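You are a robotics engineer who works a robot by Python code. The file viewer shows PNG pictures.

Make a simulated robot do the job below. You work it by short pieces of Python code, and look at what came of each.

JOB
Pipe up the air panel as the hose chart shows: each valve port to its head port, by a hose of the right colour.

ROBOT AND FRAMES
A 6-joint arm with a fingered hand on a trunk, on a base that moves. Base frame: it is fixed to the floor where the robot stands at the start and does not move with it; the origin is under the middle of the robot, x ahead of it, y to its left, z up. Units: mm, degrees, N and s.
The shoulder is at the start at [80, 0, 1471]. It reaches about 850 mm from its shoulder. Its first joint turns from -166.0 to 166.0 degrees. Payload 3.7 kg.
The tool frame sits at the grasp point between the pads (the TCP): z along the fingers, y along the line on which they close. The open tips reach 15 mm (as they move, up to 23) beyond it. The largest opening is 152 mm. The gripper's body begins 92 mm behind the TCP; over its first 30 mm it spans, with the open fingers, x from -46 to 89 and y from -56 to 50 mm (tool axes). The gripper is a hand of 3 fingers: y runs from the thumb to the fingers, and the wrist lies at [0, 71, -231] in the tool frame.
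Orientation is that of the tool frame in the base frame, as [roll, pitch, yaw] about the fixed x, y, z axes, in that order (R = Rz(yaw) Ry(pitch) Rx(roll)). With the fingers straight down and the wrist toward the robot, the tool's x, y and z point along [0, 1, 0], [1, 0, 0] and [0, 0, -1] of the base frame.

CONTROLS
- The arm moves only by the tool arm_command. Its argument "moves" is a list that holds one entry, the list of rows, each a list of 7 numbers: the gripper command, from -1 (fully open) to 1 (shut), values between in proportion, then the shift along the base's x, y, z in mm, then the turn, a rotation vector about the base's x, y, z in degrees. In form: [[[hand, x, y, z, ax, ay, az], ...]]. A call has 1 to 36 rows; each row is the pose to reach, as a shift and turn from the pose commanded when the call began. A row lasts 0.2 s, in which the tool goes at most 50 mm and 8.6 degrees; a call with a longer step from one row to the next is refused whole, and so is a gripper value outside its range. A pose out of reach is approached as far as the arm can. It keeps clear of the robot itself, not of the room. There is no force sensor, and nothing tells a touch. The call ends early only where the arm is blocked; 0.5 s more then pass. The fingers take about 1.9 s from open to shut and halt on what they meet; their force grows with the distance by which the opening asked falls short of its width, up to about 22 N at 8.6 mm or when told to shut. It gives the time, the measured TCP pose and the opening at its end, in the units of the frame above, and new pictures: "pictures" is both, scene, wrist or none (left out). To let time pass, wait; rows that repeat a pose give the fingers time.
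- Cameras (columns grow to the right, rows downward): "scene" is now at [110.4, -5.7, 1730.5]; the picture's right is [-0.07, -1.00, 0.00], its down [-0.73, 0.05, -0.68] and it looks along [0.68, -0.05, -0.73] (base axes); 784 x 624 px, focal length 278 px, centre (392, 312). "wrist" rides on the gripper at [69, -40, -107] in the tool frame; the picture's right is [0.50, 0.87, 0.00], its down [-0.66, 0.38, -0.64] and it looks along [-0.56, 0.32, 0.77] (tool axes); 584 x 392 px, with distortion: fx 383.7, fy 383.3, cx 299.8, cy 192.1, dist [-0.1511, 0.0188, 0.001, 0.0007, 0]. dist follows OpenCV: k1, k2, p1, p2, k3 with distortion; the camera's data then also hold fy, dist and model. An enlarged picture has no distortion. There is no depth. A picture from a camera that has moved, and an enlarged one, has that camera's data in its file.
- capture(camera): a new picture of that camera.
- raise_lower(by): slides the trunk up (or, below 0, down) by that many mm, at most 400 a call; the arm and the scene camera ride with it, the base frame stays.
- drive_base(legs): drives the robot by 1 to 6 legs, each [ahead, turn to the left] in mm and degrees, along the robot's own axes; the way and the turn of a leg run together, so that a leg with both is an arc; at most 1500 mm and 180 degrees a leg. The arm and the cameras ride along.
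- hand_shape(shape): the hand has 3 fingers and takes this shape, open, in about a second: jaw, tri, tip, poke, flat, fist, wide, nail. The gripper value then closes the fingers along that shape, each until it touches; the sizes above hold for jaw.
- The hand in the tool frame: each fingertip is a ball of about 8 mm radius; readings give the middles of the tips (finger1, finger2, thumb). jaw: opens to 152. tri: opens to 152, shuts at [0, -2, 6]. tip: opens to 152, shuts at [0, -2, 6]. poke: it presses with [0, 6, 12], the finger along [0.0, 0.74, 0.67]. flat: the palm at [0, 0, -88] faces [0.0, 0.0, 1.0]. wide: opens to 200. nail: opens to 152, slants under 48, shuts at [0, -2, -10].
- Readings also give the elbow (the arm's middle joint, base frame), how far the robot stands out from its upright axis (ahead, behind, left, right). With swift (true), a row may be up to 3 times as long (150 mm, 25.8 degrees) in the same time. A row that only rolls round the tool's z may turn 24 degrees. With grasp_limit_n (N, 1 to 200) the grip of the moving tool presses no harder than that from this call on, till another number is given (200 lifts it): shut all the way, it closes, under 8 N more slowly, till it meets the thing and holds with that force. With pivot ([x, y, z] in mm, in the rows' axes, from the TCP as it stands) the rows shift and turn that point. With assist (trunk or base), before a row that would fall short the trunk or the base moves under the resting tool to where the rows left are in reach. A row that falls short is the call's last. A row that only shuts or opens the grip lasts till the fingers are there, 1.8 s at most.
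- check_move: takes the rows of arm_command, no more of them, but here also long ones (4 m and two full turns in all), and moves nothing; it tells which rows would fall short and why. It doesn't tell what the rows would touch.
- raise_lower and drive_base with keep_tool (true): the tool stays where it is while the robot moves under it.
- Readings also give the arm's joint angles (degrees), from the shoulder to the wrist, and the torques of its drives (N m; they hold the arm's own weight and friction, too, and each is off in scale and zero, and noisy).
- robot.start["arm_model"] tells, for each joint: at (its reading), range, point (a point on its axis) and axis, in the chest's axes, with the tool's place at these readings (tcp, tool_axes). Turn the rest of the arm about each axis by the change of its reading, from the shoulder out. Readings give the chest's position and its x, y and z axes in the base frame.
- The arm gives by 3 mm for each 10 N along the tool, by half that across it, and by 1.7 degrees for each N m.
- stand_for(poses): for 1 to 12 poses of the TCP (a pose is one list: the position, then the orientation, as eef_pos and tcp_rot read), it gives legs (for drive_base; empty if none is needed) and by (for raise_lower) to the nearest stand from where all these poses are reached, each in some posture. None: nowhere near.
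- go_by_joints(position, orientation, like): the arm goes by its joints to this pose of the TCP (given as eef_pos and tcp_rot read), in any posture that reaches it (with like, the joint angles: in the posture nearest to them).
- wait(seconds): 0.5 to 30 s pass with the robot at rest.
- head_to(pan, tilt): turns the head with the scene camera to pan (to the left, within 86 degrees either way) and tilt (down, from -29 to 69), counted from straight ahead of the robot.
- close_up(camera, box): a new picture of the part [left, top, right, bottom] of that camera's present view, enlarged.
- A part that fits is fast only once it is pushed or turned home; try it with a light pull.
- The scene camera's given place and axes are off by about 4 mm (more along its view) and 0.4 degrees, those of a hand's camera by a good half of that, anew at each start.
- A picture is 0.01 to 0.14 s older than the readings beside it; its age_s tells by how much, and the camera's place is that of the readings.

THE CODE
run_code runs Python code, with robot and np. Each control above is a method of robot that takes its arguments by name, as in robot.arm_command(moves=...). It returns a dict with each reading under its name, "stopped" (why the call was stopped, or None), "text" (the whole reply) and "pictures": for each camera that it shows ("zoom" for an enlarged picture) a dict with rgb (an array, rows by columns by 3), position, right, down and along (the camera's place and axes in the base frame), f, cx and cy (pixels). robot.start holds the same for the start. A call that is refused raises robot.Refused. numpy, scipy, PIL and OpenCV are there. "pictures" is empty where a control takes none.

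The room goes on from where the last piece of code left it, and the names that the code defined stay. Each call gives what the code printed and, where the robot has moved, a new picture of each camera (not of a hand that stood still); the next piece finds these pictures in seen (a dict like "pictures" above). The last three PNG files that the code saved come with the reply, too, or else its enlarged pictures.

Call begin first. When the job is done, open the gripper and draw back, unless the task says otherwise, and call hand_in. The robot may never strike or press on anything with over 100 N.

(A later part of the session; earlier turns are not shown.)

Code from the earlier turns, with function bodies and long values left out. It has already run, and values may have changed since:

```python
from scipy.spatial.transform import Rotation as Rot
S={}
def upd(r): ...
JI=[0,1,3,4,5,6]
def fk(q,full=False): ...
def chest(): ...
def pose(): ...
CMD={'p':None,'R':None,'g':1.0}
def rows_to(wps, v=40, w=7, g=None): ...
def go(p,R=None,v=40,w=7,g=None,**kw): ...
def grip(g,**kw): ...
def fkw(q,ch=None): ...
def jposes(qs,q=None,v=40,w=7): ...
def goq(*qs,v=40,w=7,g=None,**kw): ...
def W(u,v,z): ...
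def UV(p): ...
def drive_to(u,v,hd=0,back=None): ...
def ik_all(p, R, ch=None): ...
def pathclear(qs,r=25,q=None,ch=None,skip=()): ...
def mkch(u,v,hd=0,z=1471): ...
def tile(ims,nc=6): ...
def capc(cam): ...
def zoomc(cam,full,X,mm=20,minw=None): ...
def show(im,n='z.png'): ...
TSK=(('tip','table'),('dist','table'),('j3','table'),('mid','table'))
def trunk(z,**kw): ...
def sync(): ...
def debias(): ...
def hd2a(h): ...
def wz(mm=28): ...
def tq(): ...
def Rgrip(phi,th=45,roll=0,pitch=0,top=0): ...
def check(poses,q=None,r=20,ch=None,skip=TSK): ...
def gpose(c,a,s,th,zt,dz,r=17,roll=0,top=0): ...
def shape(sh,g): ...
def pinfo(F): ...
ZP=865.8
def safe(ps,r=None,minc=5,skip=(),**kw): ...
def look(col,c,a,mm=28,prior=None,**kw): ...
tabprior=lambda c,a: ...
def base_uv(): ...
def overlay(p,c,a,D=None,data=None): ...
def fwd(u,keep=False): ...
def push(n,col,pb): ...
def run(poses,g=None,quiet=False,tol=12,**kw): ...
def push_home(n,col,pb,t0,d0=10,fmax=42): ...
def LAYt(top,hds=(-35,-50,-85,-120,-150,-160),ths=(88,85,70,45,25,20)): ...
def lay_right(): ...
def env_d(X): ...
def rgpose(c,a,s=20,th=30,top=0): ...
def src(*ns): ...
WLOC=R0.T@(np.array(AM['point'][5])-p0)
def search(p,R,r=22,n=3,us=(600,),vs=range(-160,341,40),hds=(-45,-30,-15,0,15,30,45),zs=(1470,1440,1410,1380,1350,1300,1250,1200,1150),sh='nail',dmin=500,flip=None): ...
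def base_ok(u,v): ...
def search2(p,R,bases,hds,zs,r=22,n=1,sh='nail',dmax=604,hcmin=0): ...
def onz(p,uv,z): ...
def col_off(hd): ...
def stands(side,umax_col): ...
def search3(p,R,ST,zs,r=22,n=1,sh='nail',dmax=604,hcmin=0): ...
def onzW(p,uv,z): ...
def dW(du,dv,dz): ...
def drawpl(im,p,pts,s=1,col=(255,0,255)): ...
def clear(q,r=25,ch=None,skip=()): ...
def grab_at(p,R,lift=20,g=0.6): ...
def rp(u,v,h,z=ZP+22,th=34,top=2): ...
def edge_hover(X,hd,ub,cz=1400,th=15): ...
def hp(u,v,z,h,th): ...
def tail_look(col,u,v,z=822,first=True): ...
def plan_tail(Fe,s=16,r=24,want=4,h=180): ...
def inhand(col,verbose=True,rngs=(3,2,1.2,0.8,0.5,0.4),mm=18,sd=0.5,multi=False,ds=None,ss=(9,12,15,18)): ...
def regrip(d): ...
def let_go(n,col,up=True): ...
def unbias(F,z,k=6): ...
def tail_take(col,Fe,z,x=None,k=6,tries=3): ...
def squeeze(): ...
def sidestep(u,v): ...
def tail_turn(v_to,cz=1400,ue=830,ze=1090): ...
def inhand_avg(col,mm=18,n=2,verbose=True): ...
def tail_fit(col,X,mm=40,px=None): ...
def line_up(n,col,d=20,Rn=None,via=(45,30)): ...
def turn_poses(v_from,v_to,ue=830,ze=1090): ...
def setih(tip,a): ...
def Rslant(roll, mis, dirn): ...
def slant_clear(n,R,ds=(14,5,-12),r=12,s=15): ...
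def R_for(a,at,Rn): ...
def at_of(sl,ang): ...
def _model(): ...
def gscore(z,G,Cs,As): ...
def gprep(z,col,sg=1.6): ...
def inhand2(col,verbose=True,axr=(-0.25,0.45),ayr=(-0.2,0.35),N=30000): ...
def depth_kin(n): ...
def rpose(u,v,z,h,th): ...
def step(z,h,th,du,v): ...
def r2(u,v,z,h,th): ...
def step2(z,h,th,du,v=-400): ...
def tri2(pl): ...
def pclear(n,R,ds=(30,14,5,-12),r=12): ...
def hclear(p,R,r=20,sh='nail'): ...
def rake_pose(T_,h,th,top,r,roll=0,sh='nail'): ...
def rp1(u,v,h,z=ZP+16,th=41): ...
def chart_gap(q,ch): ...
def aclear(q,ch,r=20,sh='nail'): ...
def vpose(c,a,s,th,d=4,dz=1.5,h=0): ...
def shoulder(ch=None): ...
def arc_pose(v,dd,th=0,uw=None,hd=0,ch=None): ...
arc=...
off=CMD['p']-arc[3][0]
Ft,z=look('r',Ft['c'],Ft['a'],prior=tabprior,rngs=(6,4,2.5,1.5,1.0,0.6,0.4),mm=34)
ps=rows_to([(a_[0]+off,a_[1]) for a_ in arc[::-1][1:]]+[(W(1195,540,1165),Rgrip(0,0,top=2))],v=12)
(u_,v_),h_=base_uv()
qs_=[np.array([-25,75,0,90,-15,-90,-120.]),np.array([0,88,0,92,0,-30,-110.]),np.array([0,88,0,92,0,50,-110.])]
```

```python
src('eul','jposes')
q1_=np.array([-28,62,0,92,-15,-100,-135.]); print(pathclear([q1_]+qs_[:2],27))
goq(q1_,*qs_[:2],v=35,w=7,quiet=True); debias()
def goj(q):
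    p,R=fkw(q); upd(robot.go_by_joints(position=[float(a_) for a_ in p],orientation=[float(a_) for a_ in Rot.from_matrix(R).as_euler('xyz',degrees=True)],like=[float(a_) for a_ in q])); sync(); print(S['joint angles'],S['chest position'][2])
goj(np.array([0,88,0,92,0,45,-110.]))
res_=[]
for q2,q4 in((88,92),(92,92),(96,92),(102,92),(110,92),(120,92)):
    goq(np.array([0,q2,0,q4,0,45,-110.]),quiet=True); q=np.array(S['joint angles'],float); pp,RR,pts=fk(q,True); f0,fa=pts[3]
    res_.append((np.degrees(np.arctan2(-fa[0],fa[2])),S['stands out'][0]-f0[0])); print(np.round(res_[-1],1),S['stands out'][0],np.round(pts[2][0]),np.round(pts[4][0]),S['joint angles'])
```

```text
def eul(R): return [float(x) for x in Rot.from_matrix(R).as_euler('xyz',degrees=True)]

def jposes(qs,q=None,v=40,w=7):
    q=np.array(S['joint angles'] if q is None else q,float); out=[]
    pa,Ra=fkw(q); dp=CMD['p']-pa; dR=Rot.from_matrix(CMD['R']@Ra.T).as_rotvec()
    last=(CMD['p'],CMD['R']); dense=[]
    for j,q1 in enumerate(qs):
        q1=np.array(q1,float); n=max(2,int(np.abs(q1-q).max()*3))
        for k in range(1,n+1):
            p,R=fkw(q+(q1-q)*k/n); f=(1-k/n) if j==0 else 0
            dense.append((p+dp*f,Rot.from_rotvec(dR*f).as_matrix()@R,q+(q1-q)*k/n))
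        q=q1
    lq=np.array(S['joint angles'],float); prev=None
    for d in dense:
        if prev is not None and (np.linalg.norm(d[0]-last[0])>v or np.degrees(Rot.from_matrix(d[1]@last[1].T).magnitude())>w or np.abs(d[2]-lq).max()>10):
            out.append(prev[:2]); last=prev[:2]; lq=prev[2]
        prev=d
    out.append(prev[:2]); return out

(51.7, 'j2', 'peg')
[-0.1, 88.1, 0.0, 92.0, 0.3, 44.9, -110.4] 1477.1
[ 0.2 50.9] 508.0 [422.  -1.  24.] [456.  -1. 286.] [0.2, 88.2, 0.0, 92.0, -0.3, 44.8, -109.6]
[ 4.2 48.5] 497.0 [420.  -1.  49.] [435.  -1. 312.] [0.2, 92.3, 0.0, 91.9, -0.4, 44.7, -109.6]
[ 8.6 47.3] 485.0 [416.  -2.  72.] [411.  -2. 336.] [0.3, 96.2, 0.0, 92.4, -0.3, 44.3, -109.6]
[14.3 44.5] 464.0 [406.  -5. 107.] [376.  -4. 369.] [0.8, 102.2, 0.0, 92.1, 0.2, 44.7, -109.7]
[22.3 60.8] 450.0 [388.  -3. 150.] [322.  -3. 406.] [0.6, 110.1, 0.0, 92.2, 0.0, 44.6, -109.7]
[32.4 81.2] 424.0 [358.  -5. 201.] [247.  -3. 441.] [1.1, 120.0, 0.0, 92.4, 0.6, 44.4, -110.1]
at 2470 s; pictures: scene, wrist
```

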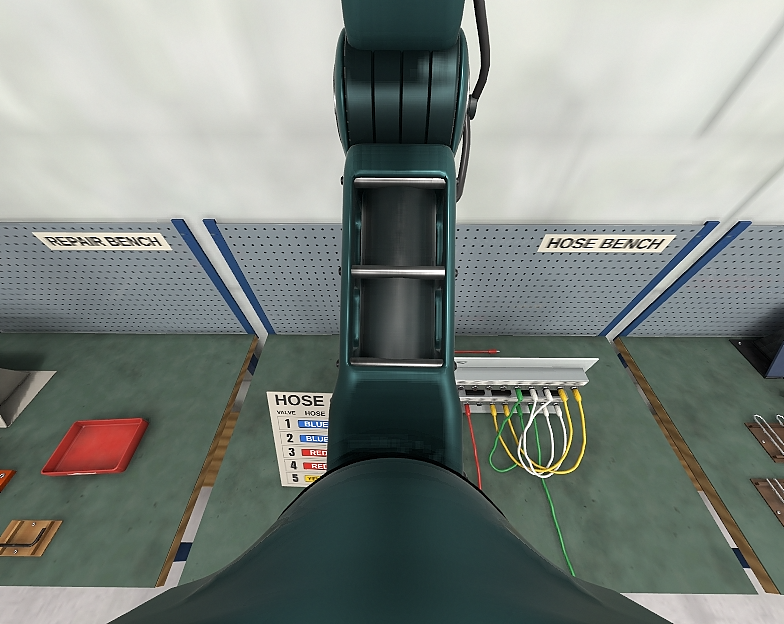

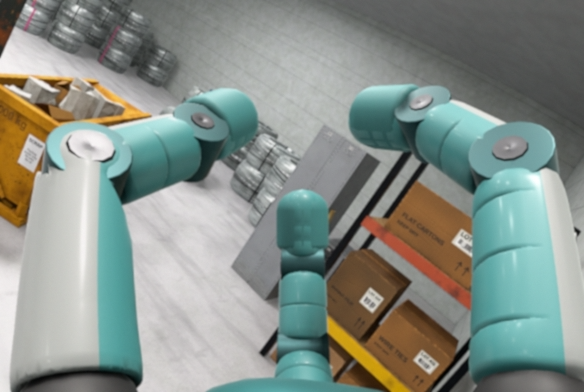

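```python
goq(np.array([0,88,0,92,0,45,-110.]),quiet=True); goj(np.array([0,88,0,92,0,-35,-110.]))
shape('nail',0.58); debias()
pg,Rg=gpose(Ft['c']-Ft['a']*18.5,hd2a(72),0,30,-10,3,top=1); wg=pg+Rg@WLOC; print(UV(wg),UV(pg))
def arc_pose(v,dd,uw,R=None):
    s_=UV(shoulder()); zz=s_[2]-np.sqrt(max(0,dd**2-(uw-s_[0])**2-(v-s_[1])**2)); R=Rg if R is None else R
    return W(uw,v,zz)-R@WLOC,R
uw,vw,_=UV(wg)
arc=[arc_pose(v,dd,u) for v,dd,u in((540,575,uw-35),(500,596,uw-18),(460,602,uw-10),(420,604.5,uw-6),(380,605,uw-3),(340,605,uw-1),(vw,605,uw))]
for p,R in arc: print(np.round(UV(p)),[(np.round(q[JI]).astype(int).tolist(),aclear(q,chest()),clear(q,24)) for q in ik_all(p,R) if q[1]>0 and q[5]<0])
qa=[q for q in ik_all(*arc[0]) if q[1]>0 and q[5]<0][0]; q1_=np.array([-25,66,0,92,-10,-95,-110.]); print(pathclear([q1_,qa],24))
```

```text
[-0.1, 88.1, 0.0, 91.5, -0.6, -34.6, -109.8] 1476.3
[1175.78  297.12 1081.63] [1260.19  358.72  864.25]
[1225.  602. 1062.] [([-32, 48, 51, -22, -72, -89], (72.3, 'fore', 'chart'), (54.1, 'j2', 'peg'))]
[1242.  562.  997.] [([-27, 48, 36, -23, -57, -88], (64.7, 'fore', 'chart'), (37.1, 'j2', 'peg'))]
[1250.  522.  966.] [([-23, 48, 29, -22, -49, -89], (58.7, 'fore', 'chart'), (29.1, 'j2', 'peg'))]
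[1254.  482.  943.] [([-18, 48, 24, -21, -43, -92], (52.7, 'fore', 'chart'), (25.1, 'j2', 'peg'))]
[1257.  442.  929.] [([-14, 47, 23, -19, -39, -97], (46.1, 'fore', 'chart'), (22.1, 'j2', 'peg'))]
[1259.  402.  919.] [([-10, 46, 23, -16, -37, -103], (40.3, 'fore', 'chart'), (20.1, 'j2', 'peg'))]
[1260.  359.  913.] [([-5, 45, 23, -12, -35, -110], (36.4, 'fore', 'chart'), (19.1, 'j2', 'peg'))]
(6.4, 'j2', 'peg')
at 2479 s; pictures: scene, wrist
```

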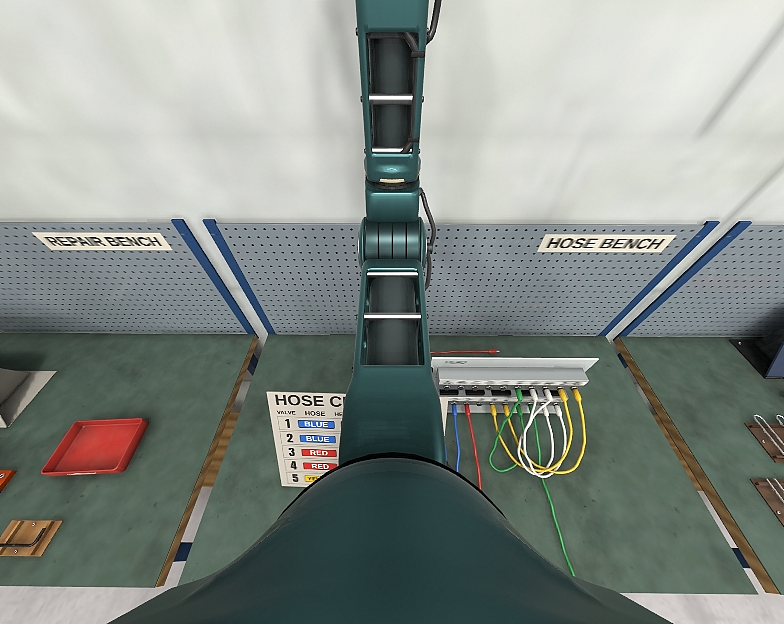

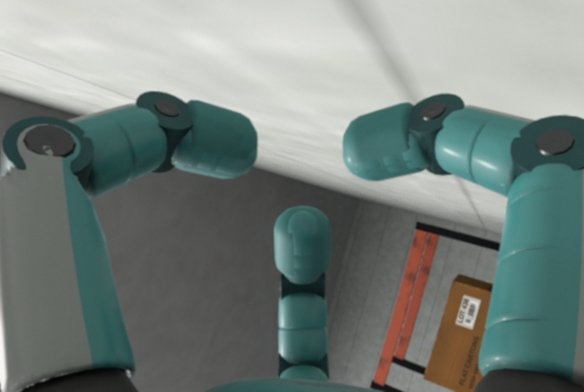

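```python
q1_=np.array([-36,62,0,100,-20,-108,-95.]); q2_=np.array([-36,50,0,76,-22,-95,-90.]); c_=pathclear([q1_,q2_,qa],24); print(c_)
if c_[0]>25:
    goq(q1_,q2_,qa,v=30,w=7,quiet=True); debias(); print(S['joint angles'],UV(pose()[0]))
    ps=rows_to(arc[1:],v=12); print(check(ps,r=24)); safe(ps,r=24,minc=10,quiet=True); debias(); print(S['joint angles'],UV(pose()[0]),S['chest position'])
    Ft,z=look('r',Ft['c'],Ft['a'],prior=tabprior,rngs=(6,4,2.5,1.5,1.0,0.6,0.4),mm=34); pinfo(Ft); show(overlay(z,Ft['c'],Ft['a']))
```

```text
(54.1, 'j2', 'peg')
[-31.3, 47.5, 0.0, 51.5, -21.5, -72.1, -89.6] [1225.6  600.1 1060.4]
{'q': [-5, 45, 24, -12, -35, -110], 'margin': 21.8, 'err': 0.0, 'clear': (19.1, 'j2', 'peg'), 'jump': 3.3}
[-4.3, 48.0, 0.0, 16.4, -12.4, -31.2, -109.5] [1260.5   359.55  912.4 ] [637.6, 142.5, 1476.3]
fit inl 98 / 100 [12, 4, 20, 35, 18, 0] rms 0.13 
plug [1256.09  365.13  865.51] heading 90.2 pitch -1.7
at 2492 s; pictures: scene, wrist, z.png
```

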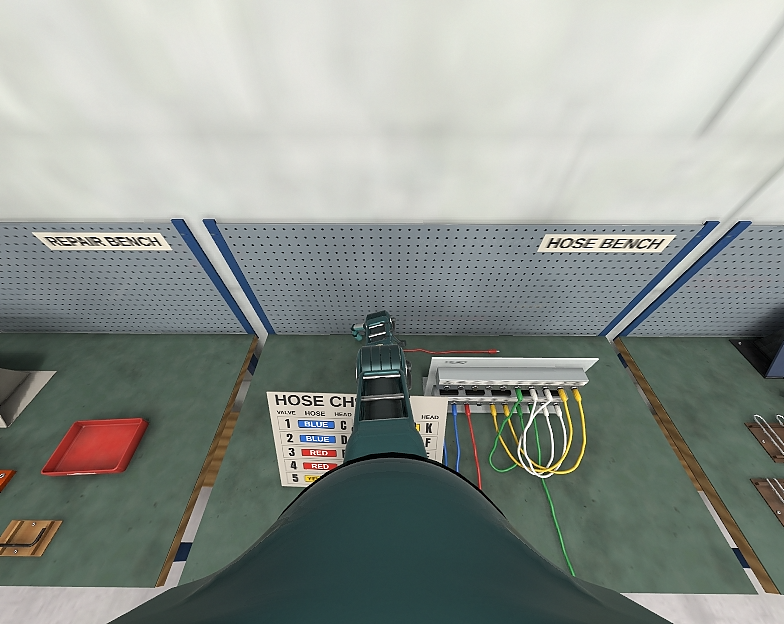

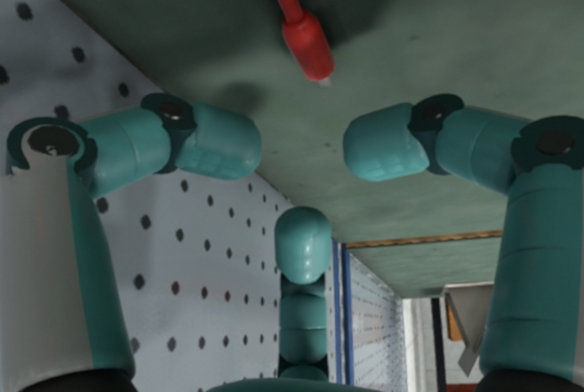

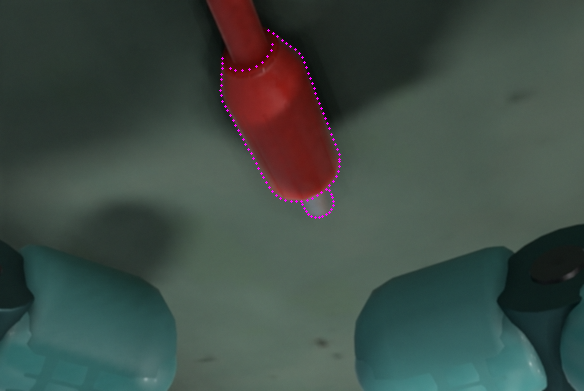

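```python
t0=np.array(S['joint torques']); 
def tstep(tgt):
    upd(robot.raise_lower(by=float(tgt-pose()[0][2]))); sync(); dt=np.array(S['joint torques'])-t0
    print(np.round(UV(pose()[0]),1),S['joint angles'][3],np.round(dt,2).tolist(),aclear(S['joint angles'],chest())); return dt
for tg in(890,880,874): dt=tstep(tg)
t0=np.array(S['joint torques'])
for k in range(6):
    dt=tstep(pose()[0][2]-2)
    if dt[1]+dt[3]<-1.6: break
show(wz(34)['rgb'])
```

```text
[1260.7  358.2  890.7] 16.6 [0.09, 0.42, -0.21, -0.13, 0.01, 0.15, 0.01] (27.2, 'fore', 'chart')
[1261.   358.   879.3] 17.8 [0.19, 0.6, -0.2, -0.44, 0.04, 0.17, 0.0] (16.0, 'fore', 'chart')
[1261.8  358.3  873.6] 16.6 [0.19, 0.42, -0.07, -0.4, 0.01, 0.18, 0.0] (13.9, 'fore', 'chart')
[1261.5  358.8  871.9] 17.7 [-0.08, -0.26, -0.04, 0.38, 0.17, -0.11, -0.05] (9.1, 'fore', 'chart')
[1260.6  358.6  869.2] 17.9 [0.02, 0.3, -0.04, 0.02, 0.07, -0.06, -0.03] (6.7, 'fore', 'chart')
[1260.3  357.7  869. ] 17.6 [-0.02, 0.34, -0.16, -0.01, 0.08, -0.06, -0.02] (6.0, 'fore', 'chart')
[1262.2  357.1  866.2] 17.9 [0.11, -1.88, -0.09, -0.8, 0.05, -0.24, -0.13] (2.7, 'fore', 'chart')
at 2498 s; pictures: scene, wrist, z.png
```

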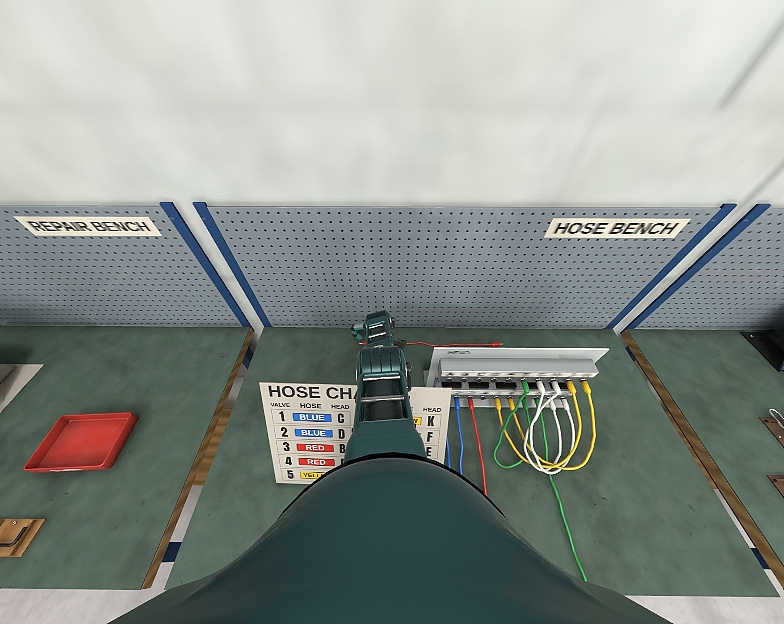

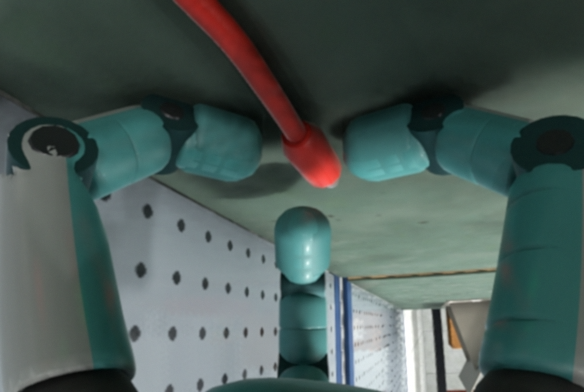

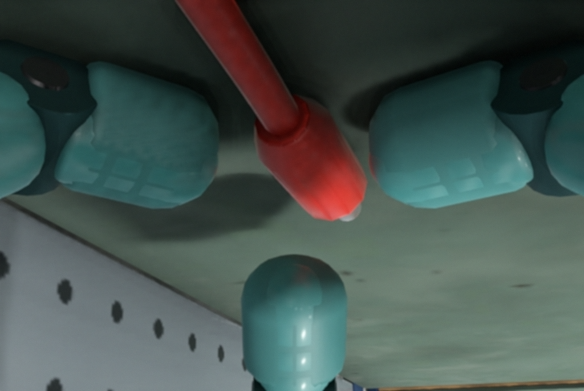

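```python
go(CMD['p']+dW(-1.0,0,-1.2),CMD['R'],g=1.0,grasp_limit_n=5,quiet=True); grip(1.0,quiet=True); print(S['fingertips'],S['grip_width'],S['joint angles'],np.array(S['joint torques'])-t0)
im=wz(30)['rgb']
upd(robot.raise_lower(by=12.0)); sync(); upd(robot.wait(seconds=1)); print(UV(pose()[0]),S['fingertips'],S['grip_width'],S['joint angles'])
show(tile([im,wz(30)['rgb']],2))
```

```text
[[13.6, 8.0, -11.0], [-10.8, 6.2, -11.0], [-0.5, -16.3, -11.2]] 16.4 [-4.2, 46.8, 0.0, 18.9, -11.8, -32.7, -110.3] [ 0.2  -0.58 -0.16 -0.19  0.01 -0.07 -0.07]
[1258.87  357.93  876.9 ] [[12.6, 7.4, -9.9], [-11.1, 6.3, -10.4], [-0.5, -16.3, -11.2]] 14.2 [-4.3, 46.2, 0.0, 20.1, -11.8, -33.0, -110.2]
at 2501 s; pictures: scene, wrist, z.png
```

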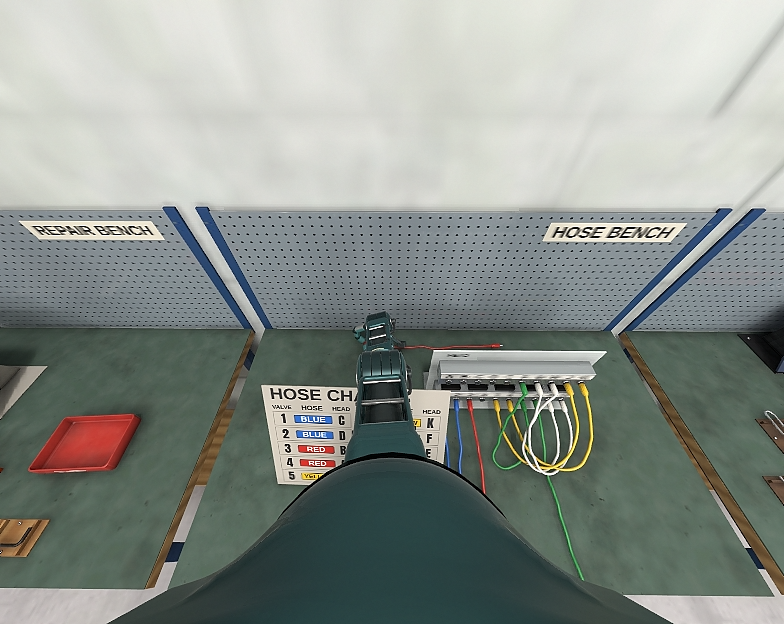

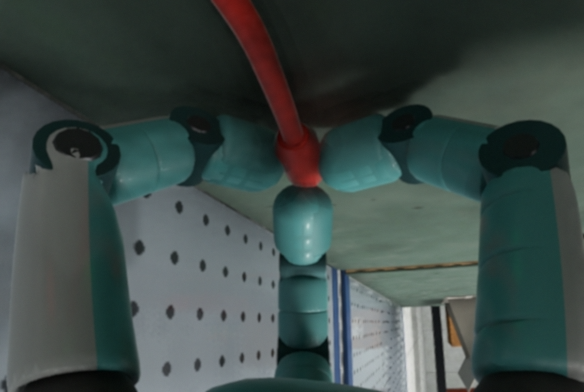

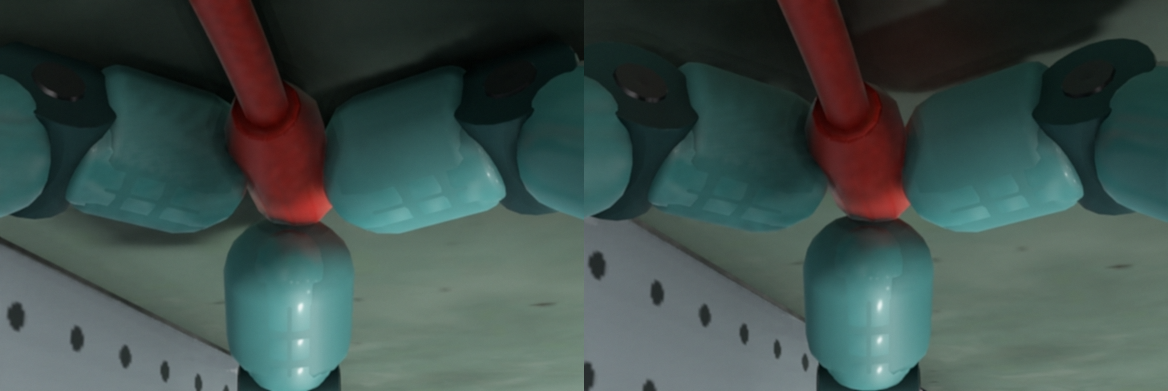

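```python
upd(robot.raise_lower(by=float(1477-S['chest position'][2]))); sync(); print(UV(pose()[0]),S['grip_width'],S['joint angles'])
ps=rows_to([(a_[0]+dW(-1.5,0,0),a_[1]) for a_ in arc[::-1][1:]],v=12); print(check(ps,r=16)); safe(ps,r=16,minc=10,quiet=True); print(S['grip_width'],S['fingertips'])
f=capc('scene'); zs=zoomc('scene',f,W(1230,480,980),200); show(zs['rgb'],'s.png'); show(wz(55)['rgb'])
```

```text
[1258.08  356.67  911.9 ] 14.2 [-4.3, 46.3, 0.0, 19.7, -11.9, -32.7, -110.2]
{'q': [-32, 48, 52, -22, -72, -89], 'margin': 21.7, 'err': 0.0, 'clear': (26.8, 'j2', 'peg'), 'jump': 4.2}
14.0 [[12.6, 7.4, -9.9], [-9.4, 5.9, -10.9], [0.1, -15.7, -9.7]]
at 2509 s; pictures: scene, wrist, s.png, z.png
```

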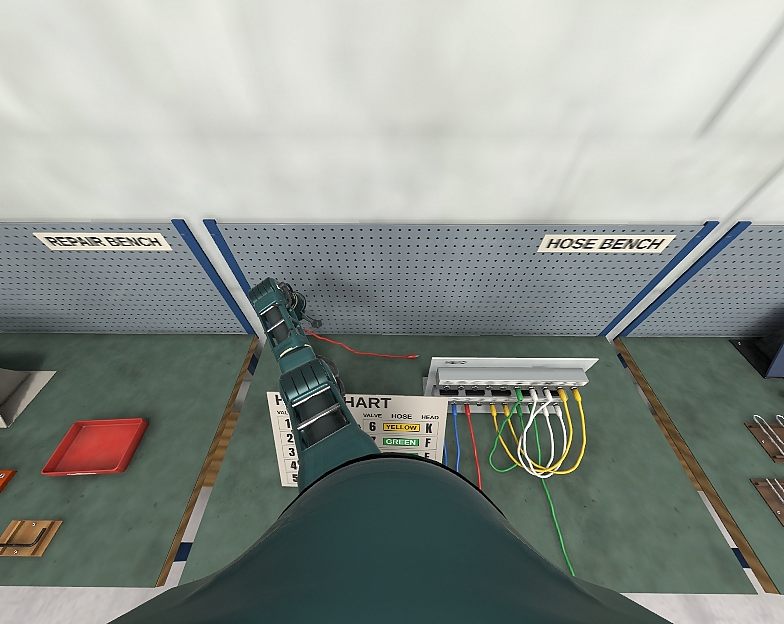

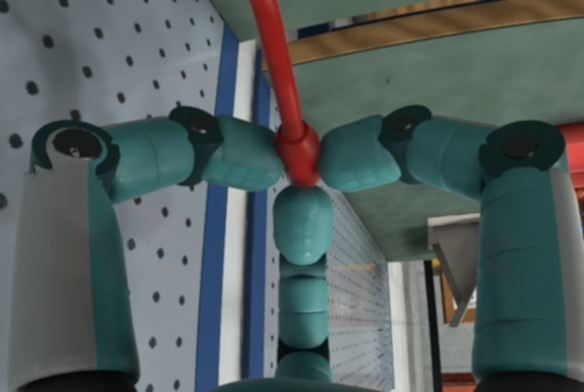

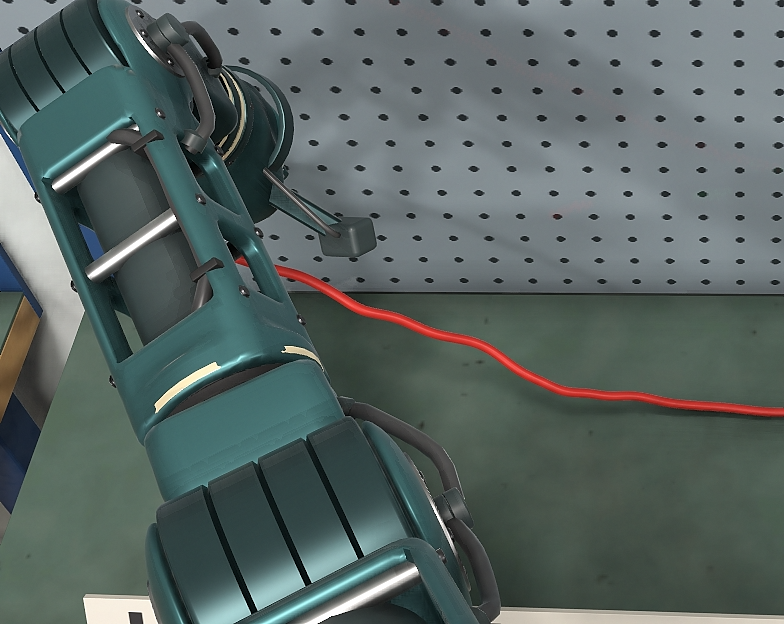

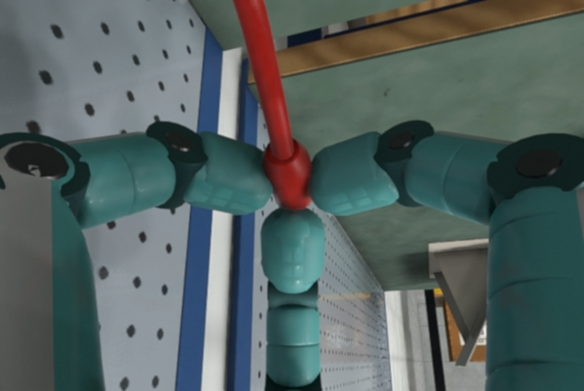

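```python
wps=[(W(1195,625,1200),Rgrip(62,42,top=1)),(W(1170,645,1320),Rgrip(52,58,top=1)),(W(1150,660,1410),Rgrip(45,70,top=1))]
ps=rows_to(wps,v=12,w=4); print(check(ps,r=16))
safe(ps,r=16,minc=15,quiet=True); upd(robot.wait(seconds=2)); print(S['grip_width'],S['fingertips'])
f=capc('scene'); zs=zoomc('scene',f,W(1150,640,1050),300); show(zs['rgb'],'s.png'); show(wz(55)['rgb'])
```

```text
{'q': [-47, 51, 108, -37, -109, -65], 'margin': 6.4, 'err': 0.0, 'clear': (64.5, 'j2', 'peg'), 'jump': 5.8}
14.1 [[12.6, 7.4, -9.9], [-10.6, 5.6, -11.5], [0.1, -15.7, -9.7]]
at 2519 s; pictures: scene, wrist, s.png, z.png
```

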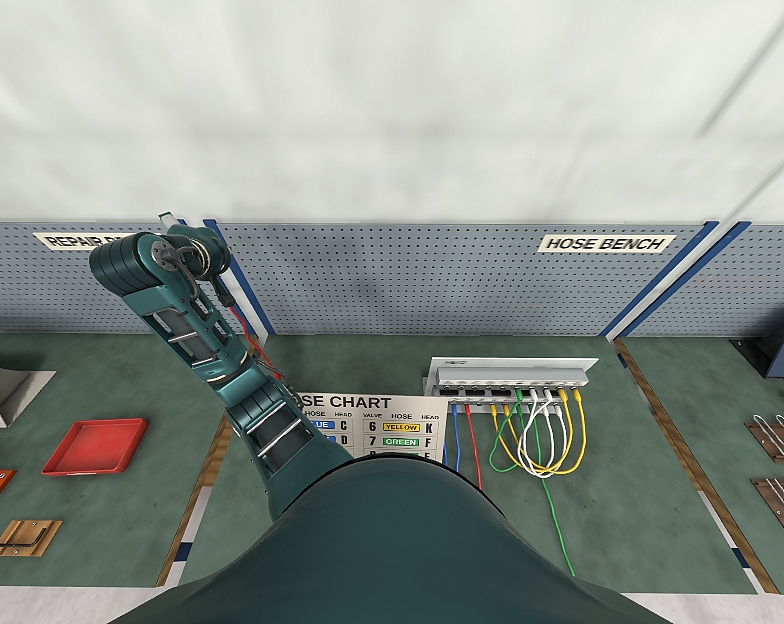

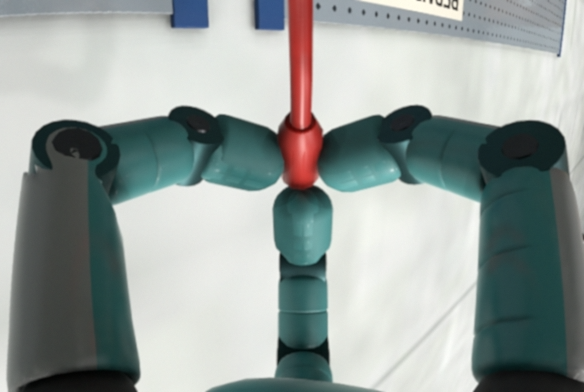

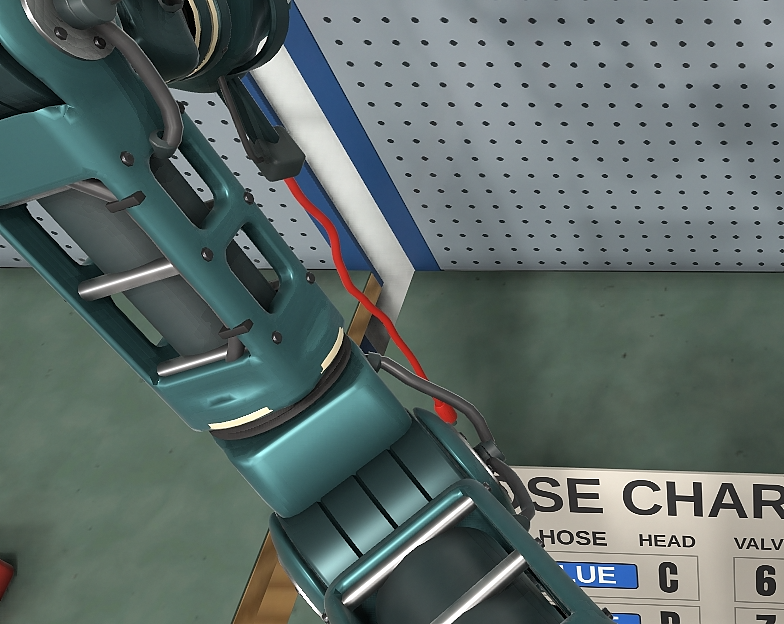

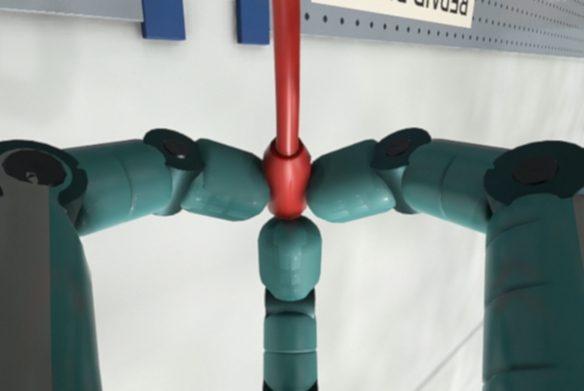

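```python
fwd(300); fwd(-30); upd(robot.wait(seconds=1)); print(UV(pose()[0]),S['grip_width'])
(u_,v_),h_=base_uv()
ps=rows_to([(W(u_+560,v_+150,1400),Rgrip(20,70,top=1)),(W(u_+570,v_-160,1360),Rgrip(0,66,top=1))],v=20,w=4); print(check(ps,r=16))
safe(ps,r=16,quiet=True); upd(robot.wait(seconds=2)); im=wz(45)['rgb']
ps=rows_to([(W(u_+570,v_-160,1250),Rgrip(0,45,top=1))],v=20,w=4); print(check(ps,r=16)); safe(ps,r=16,quiet=True); upd(robot.wait(seconds=2))
show(tile([im,wz(45)['rgb']],2))
```

```text
base uv [294.15 255.29] hd 0.3 stop None chest z 1476.4 out [575.0, 268.0, 427.0, 304.0]
base uv [-27.27 254.97] hd 0.5 stop None chest z 1476.6 out [574.0, 268.0, 427.0, 304.0]
[ 522.73  660.62 1408.5 ] 13.8
{'q': [19, 38, 135, -24, -115, -80], 'margin': 0.0, 'err': 66.7, 'clear': (442.4, 'elbow', 'table'), 'jump': 3.1}
Traceback (most recent call last):
  File "code333", line 4, in <module>
    safe(ps,r=16,quiet=True); upd(robot.wait(seconds=2)); im=wz(45)['rgb']
    ~~~~^^^^^^^^^^^^^^^^^^^^
  File "code61", line 4, in safe
    if ck['err']>1 or ck['clear'][0]<minc or ck['jump']>25: raise RuntimeError(str(ck))
                                                            ^^^^^^^^^^^^^^^^^^^^^^^^^^^
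RuntimeError: {'q': [19, 38, 135, -24, -115, -80], 'margin': 0.0, 'err': 66.7, 'clear': (442.4, 'elbow', 'table'), 'jump': 3.1}
at 2527 s; pictures: scene, wrist
```

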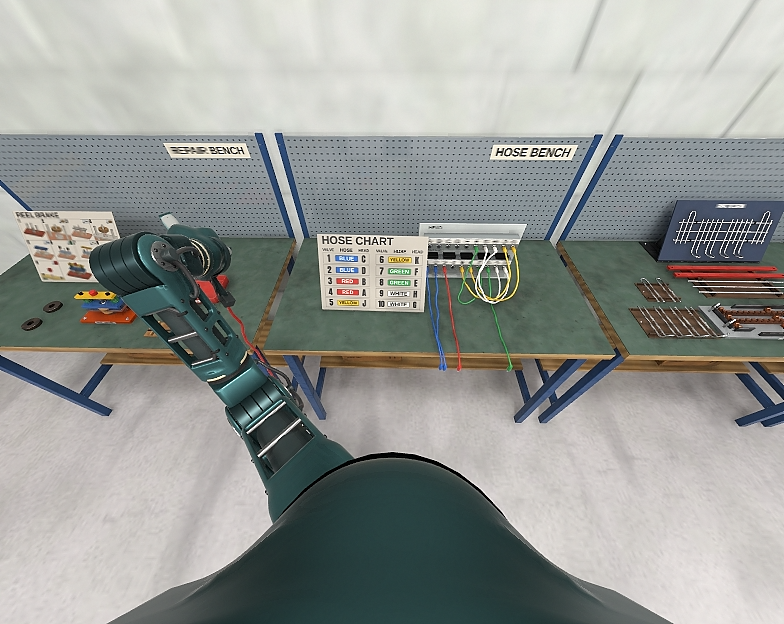

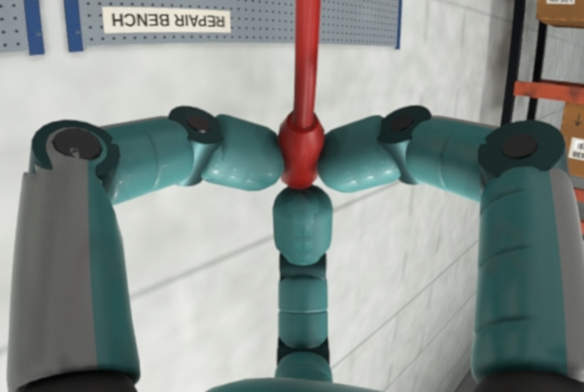

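```python
q=np.array(S['joint angles'],float); q[0]=30; goq(q,v=25,w=4,quiet=True); debias(); upd(robot.wait(seconds=1)); print(UV(pose()[0]))
im=wz(45)['rgb']
ps=rows_to([(W(520,-90,1200),Rgrip(-15,36,top=1))],v=15,w=4); print(check(ps,r=16)); safe(ps,r=16,quiet=True); upd(robot.wait(seconds=2))
show(tile([im,wz(45)['rgb']],2)); f=capc('scene'); zs=zoomc('scene',f,W(520,-90,1050),250); show(zs['rgb'],'s.png'); print(S['grip_width'])
```

```text
[ 559.48 -111.84 1407.5 ]
{'q': [35, 41, 96, -30, -110, -85], 'margin': 3.7, 'err': 0.0, 'clear': (379.4, 'j2', 'table'), 'jump': 1.8}
13.1
at 2548 s; pictures: scene, wrist, z.png, s.png
```

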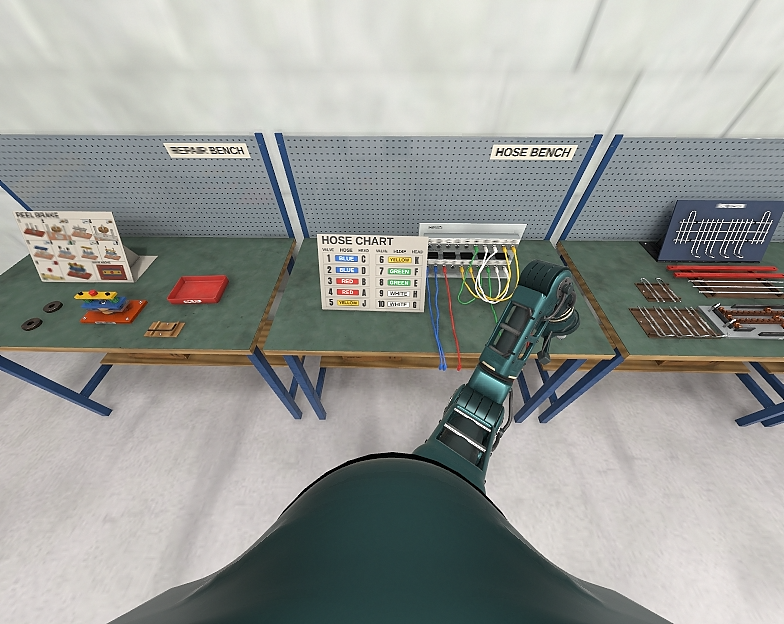

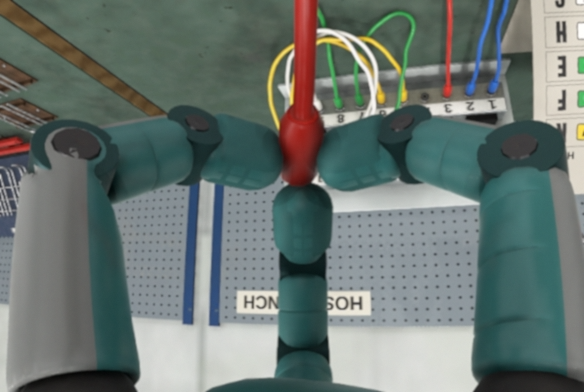

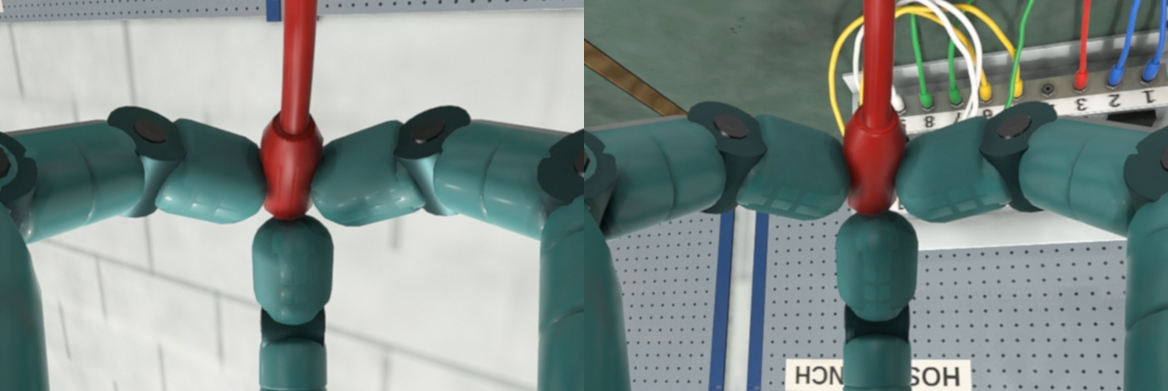

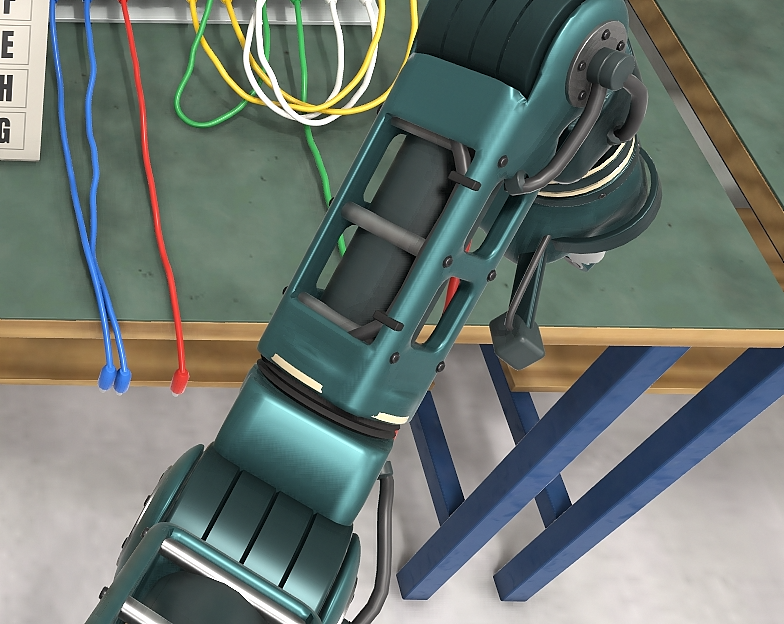

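```python
drive_to(-25,-100,0,back=False); upd(robot.wait(seconds=2)); (u_,v_),h_=base_uv(); print(UV(pose()[0]),S['grip_width'])
trunk(1400)
ps=rows_to([(W(u_+545,-400,1010),Rgrip(0,42,top=1))],v=15,w=4); print(check(ps,r=16)); safe(ps,r=16,quiet=True); upd(robot.wait(seconds=2))
fwd(290); print(UV(pose()[0]),S['grip_width'])
f=capc('scene'); zs=zoomc('scene',f,W(720,-400,880),260); show(zs['rgb'],'s.png')
```

```text
[[0, -90.13292529454263], [354.9724776304652, 0], [0, 89.63292529454264]]
base uv [ -21.07 -108.99] hd -1.2 stop None chest z 1476.4 out [576.0, 268.0, 304.0, 402.0]
[ 511.89 -465.75 1199.7 ] 13.8
{'q': [33, 23, 98, -18, -87, -86], 'margin': 7.3, 'err': 0.0, 'clear': (219.7, 'j2', 'table'), 'jump': 3.1}
base uv [ 290.11 -113.8 ] hd -0.8 stop None chest z 1401.8 out [577.0, 268.0, 304.0, 352.0]
[ 832.83 -401.86 1008.7 ] 13.8
at 2574 s; pictures: scene, wrist, s.png
```

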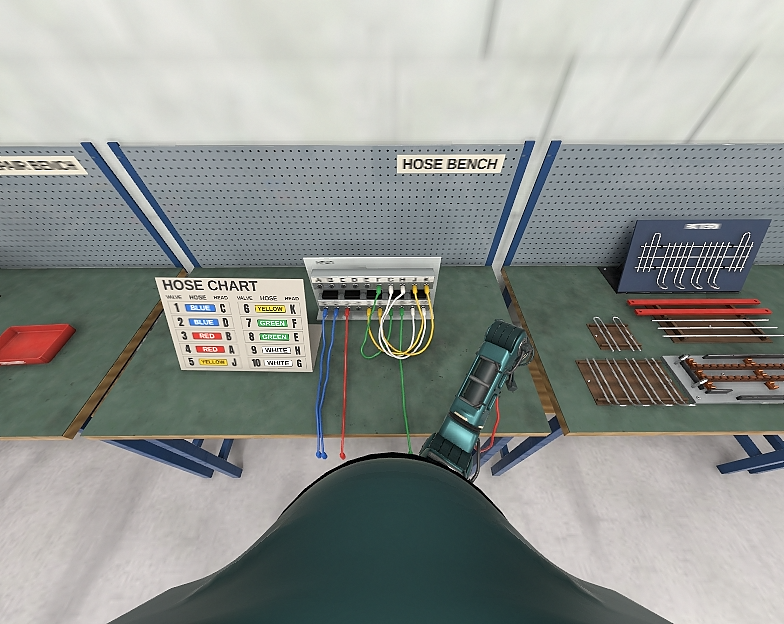

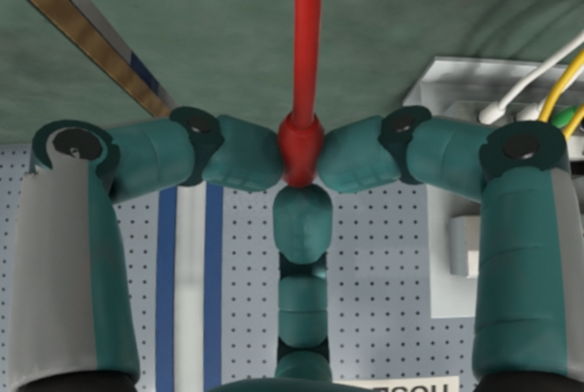

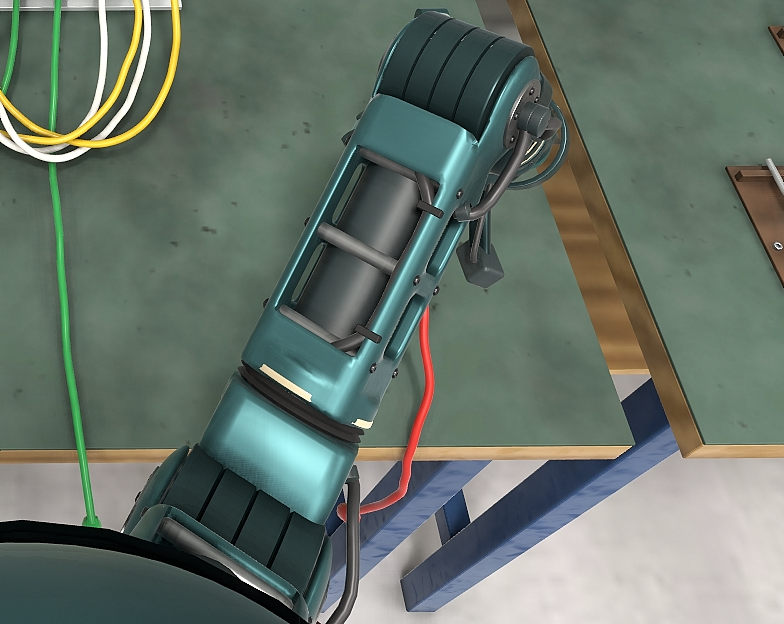

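```python
ps=rows_to([(W(850,-400,965),Rgrip(0,38,top=1))],v=10,w=4); safe(ps,r=16,quiet=True)
fwd(385); print(UV(pose()[0]))
ps=rows_to([gpose(W(968,-400,ZP+12),hd2a(0),0,30,-10,3,top=1)],v=10,w=4); print(check(ps,r=16)); safe(ps,r=16,quiet=True); upd(robot.wait(seconds=1))
f=capc('scene'); zs=zoomc('scene',f,W(720,-400,850),260); show(zs['rgb'],'s.png'); print(UV(pose()[0]),S['grip_width'])
```

```text
base uv [ 381.48 -114.72] hd -0.6 stop None chest z 1400.6 out [601.0, 268.0, 304.0, 348.0]
[ 949.6  -401.07  962.7 ]
{'q': [27, 35, 53, -29, -67, -72], 'margin': 34.9, 'err': 0.0, 'clear': (32.0, 'j2', 'table'), 'jump': 4.6}
[ 977.66 -400.49  878.1 ] 11.8
at 2584 s; pictures: scene, wrist, s.png
```

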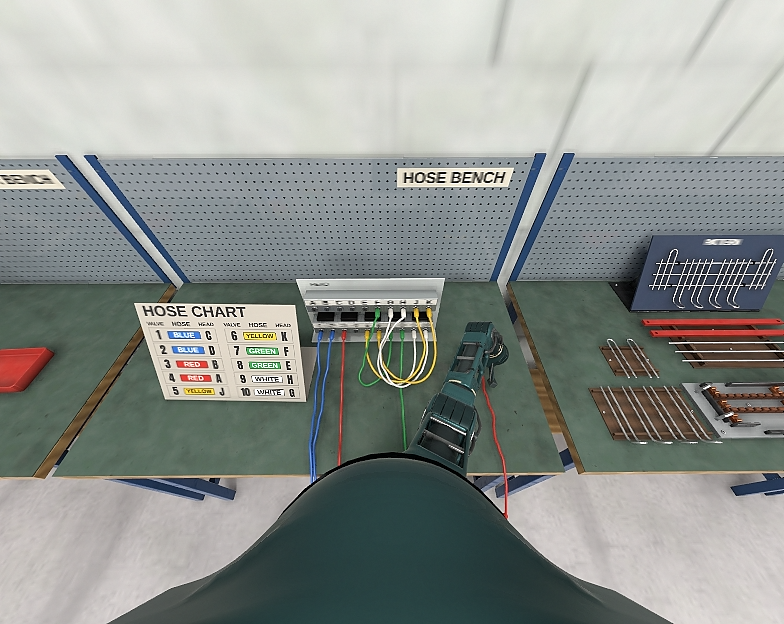

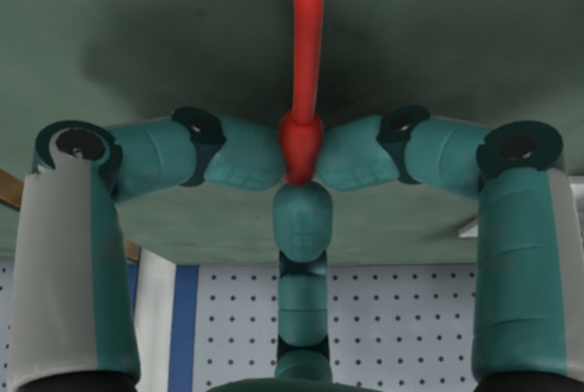

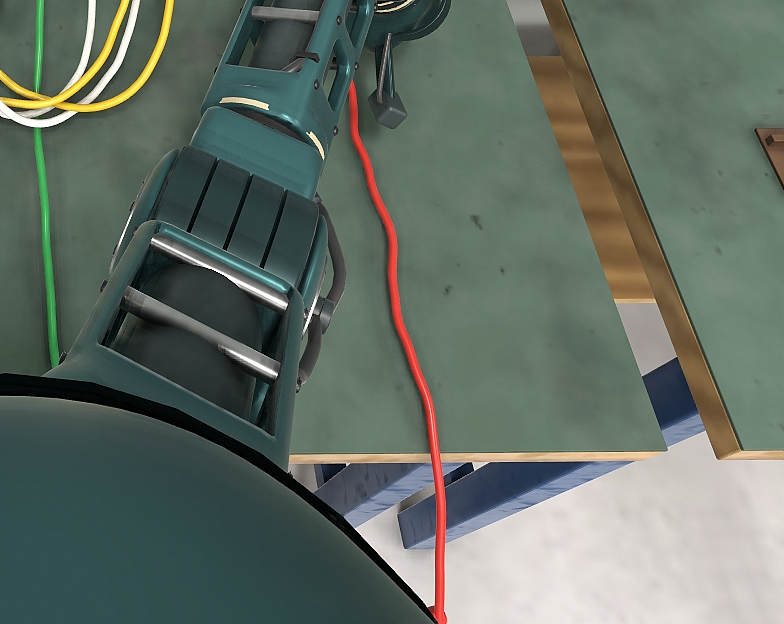

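```python
for cz,ub in((1300,381),(1300,300),(1300,270)):
    ch=mkch(ub,-114,-0.6,cz); print(cz,ub,[(np.round(q[JI]).astype(int).tolist(),clear(q,16,ch,TSK)) for q in ik_all(*pose(),ch) if q[1]>-18 and q[5]<0])
trunk(1300,keep_tool=True); fwd(290,keep=True); print(UV(pose()[0]),S['grip_width'])
f=capc('scene'); zs=zoomc('scene',f,W(600,-410,810),120); show(zs['rgb'],'s.png')
```

```text
1300 381 [([27, 36, 73, -26, -86, -82], (33.5, 'j2', 'table'))]
1300 300 [([23, 54, 36, -29, -71, -70], (33.5, 'j2', 'table'))]
1300 270 []
base uv [ 290.91 -114.26] hd -0.6 stop None chest z 1300.7 out [730.0, 268.0, 304.0, 347.0]
[ 975.92 -398.78  878.8 ] 11.8
at 2589 s; pictures: scene, wrist, s.png
```

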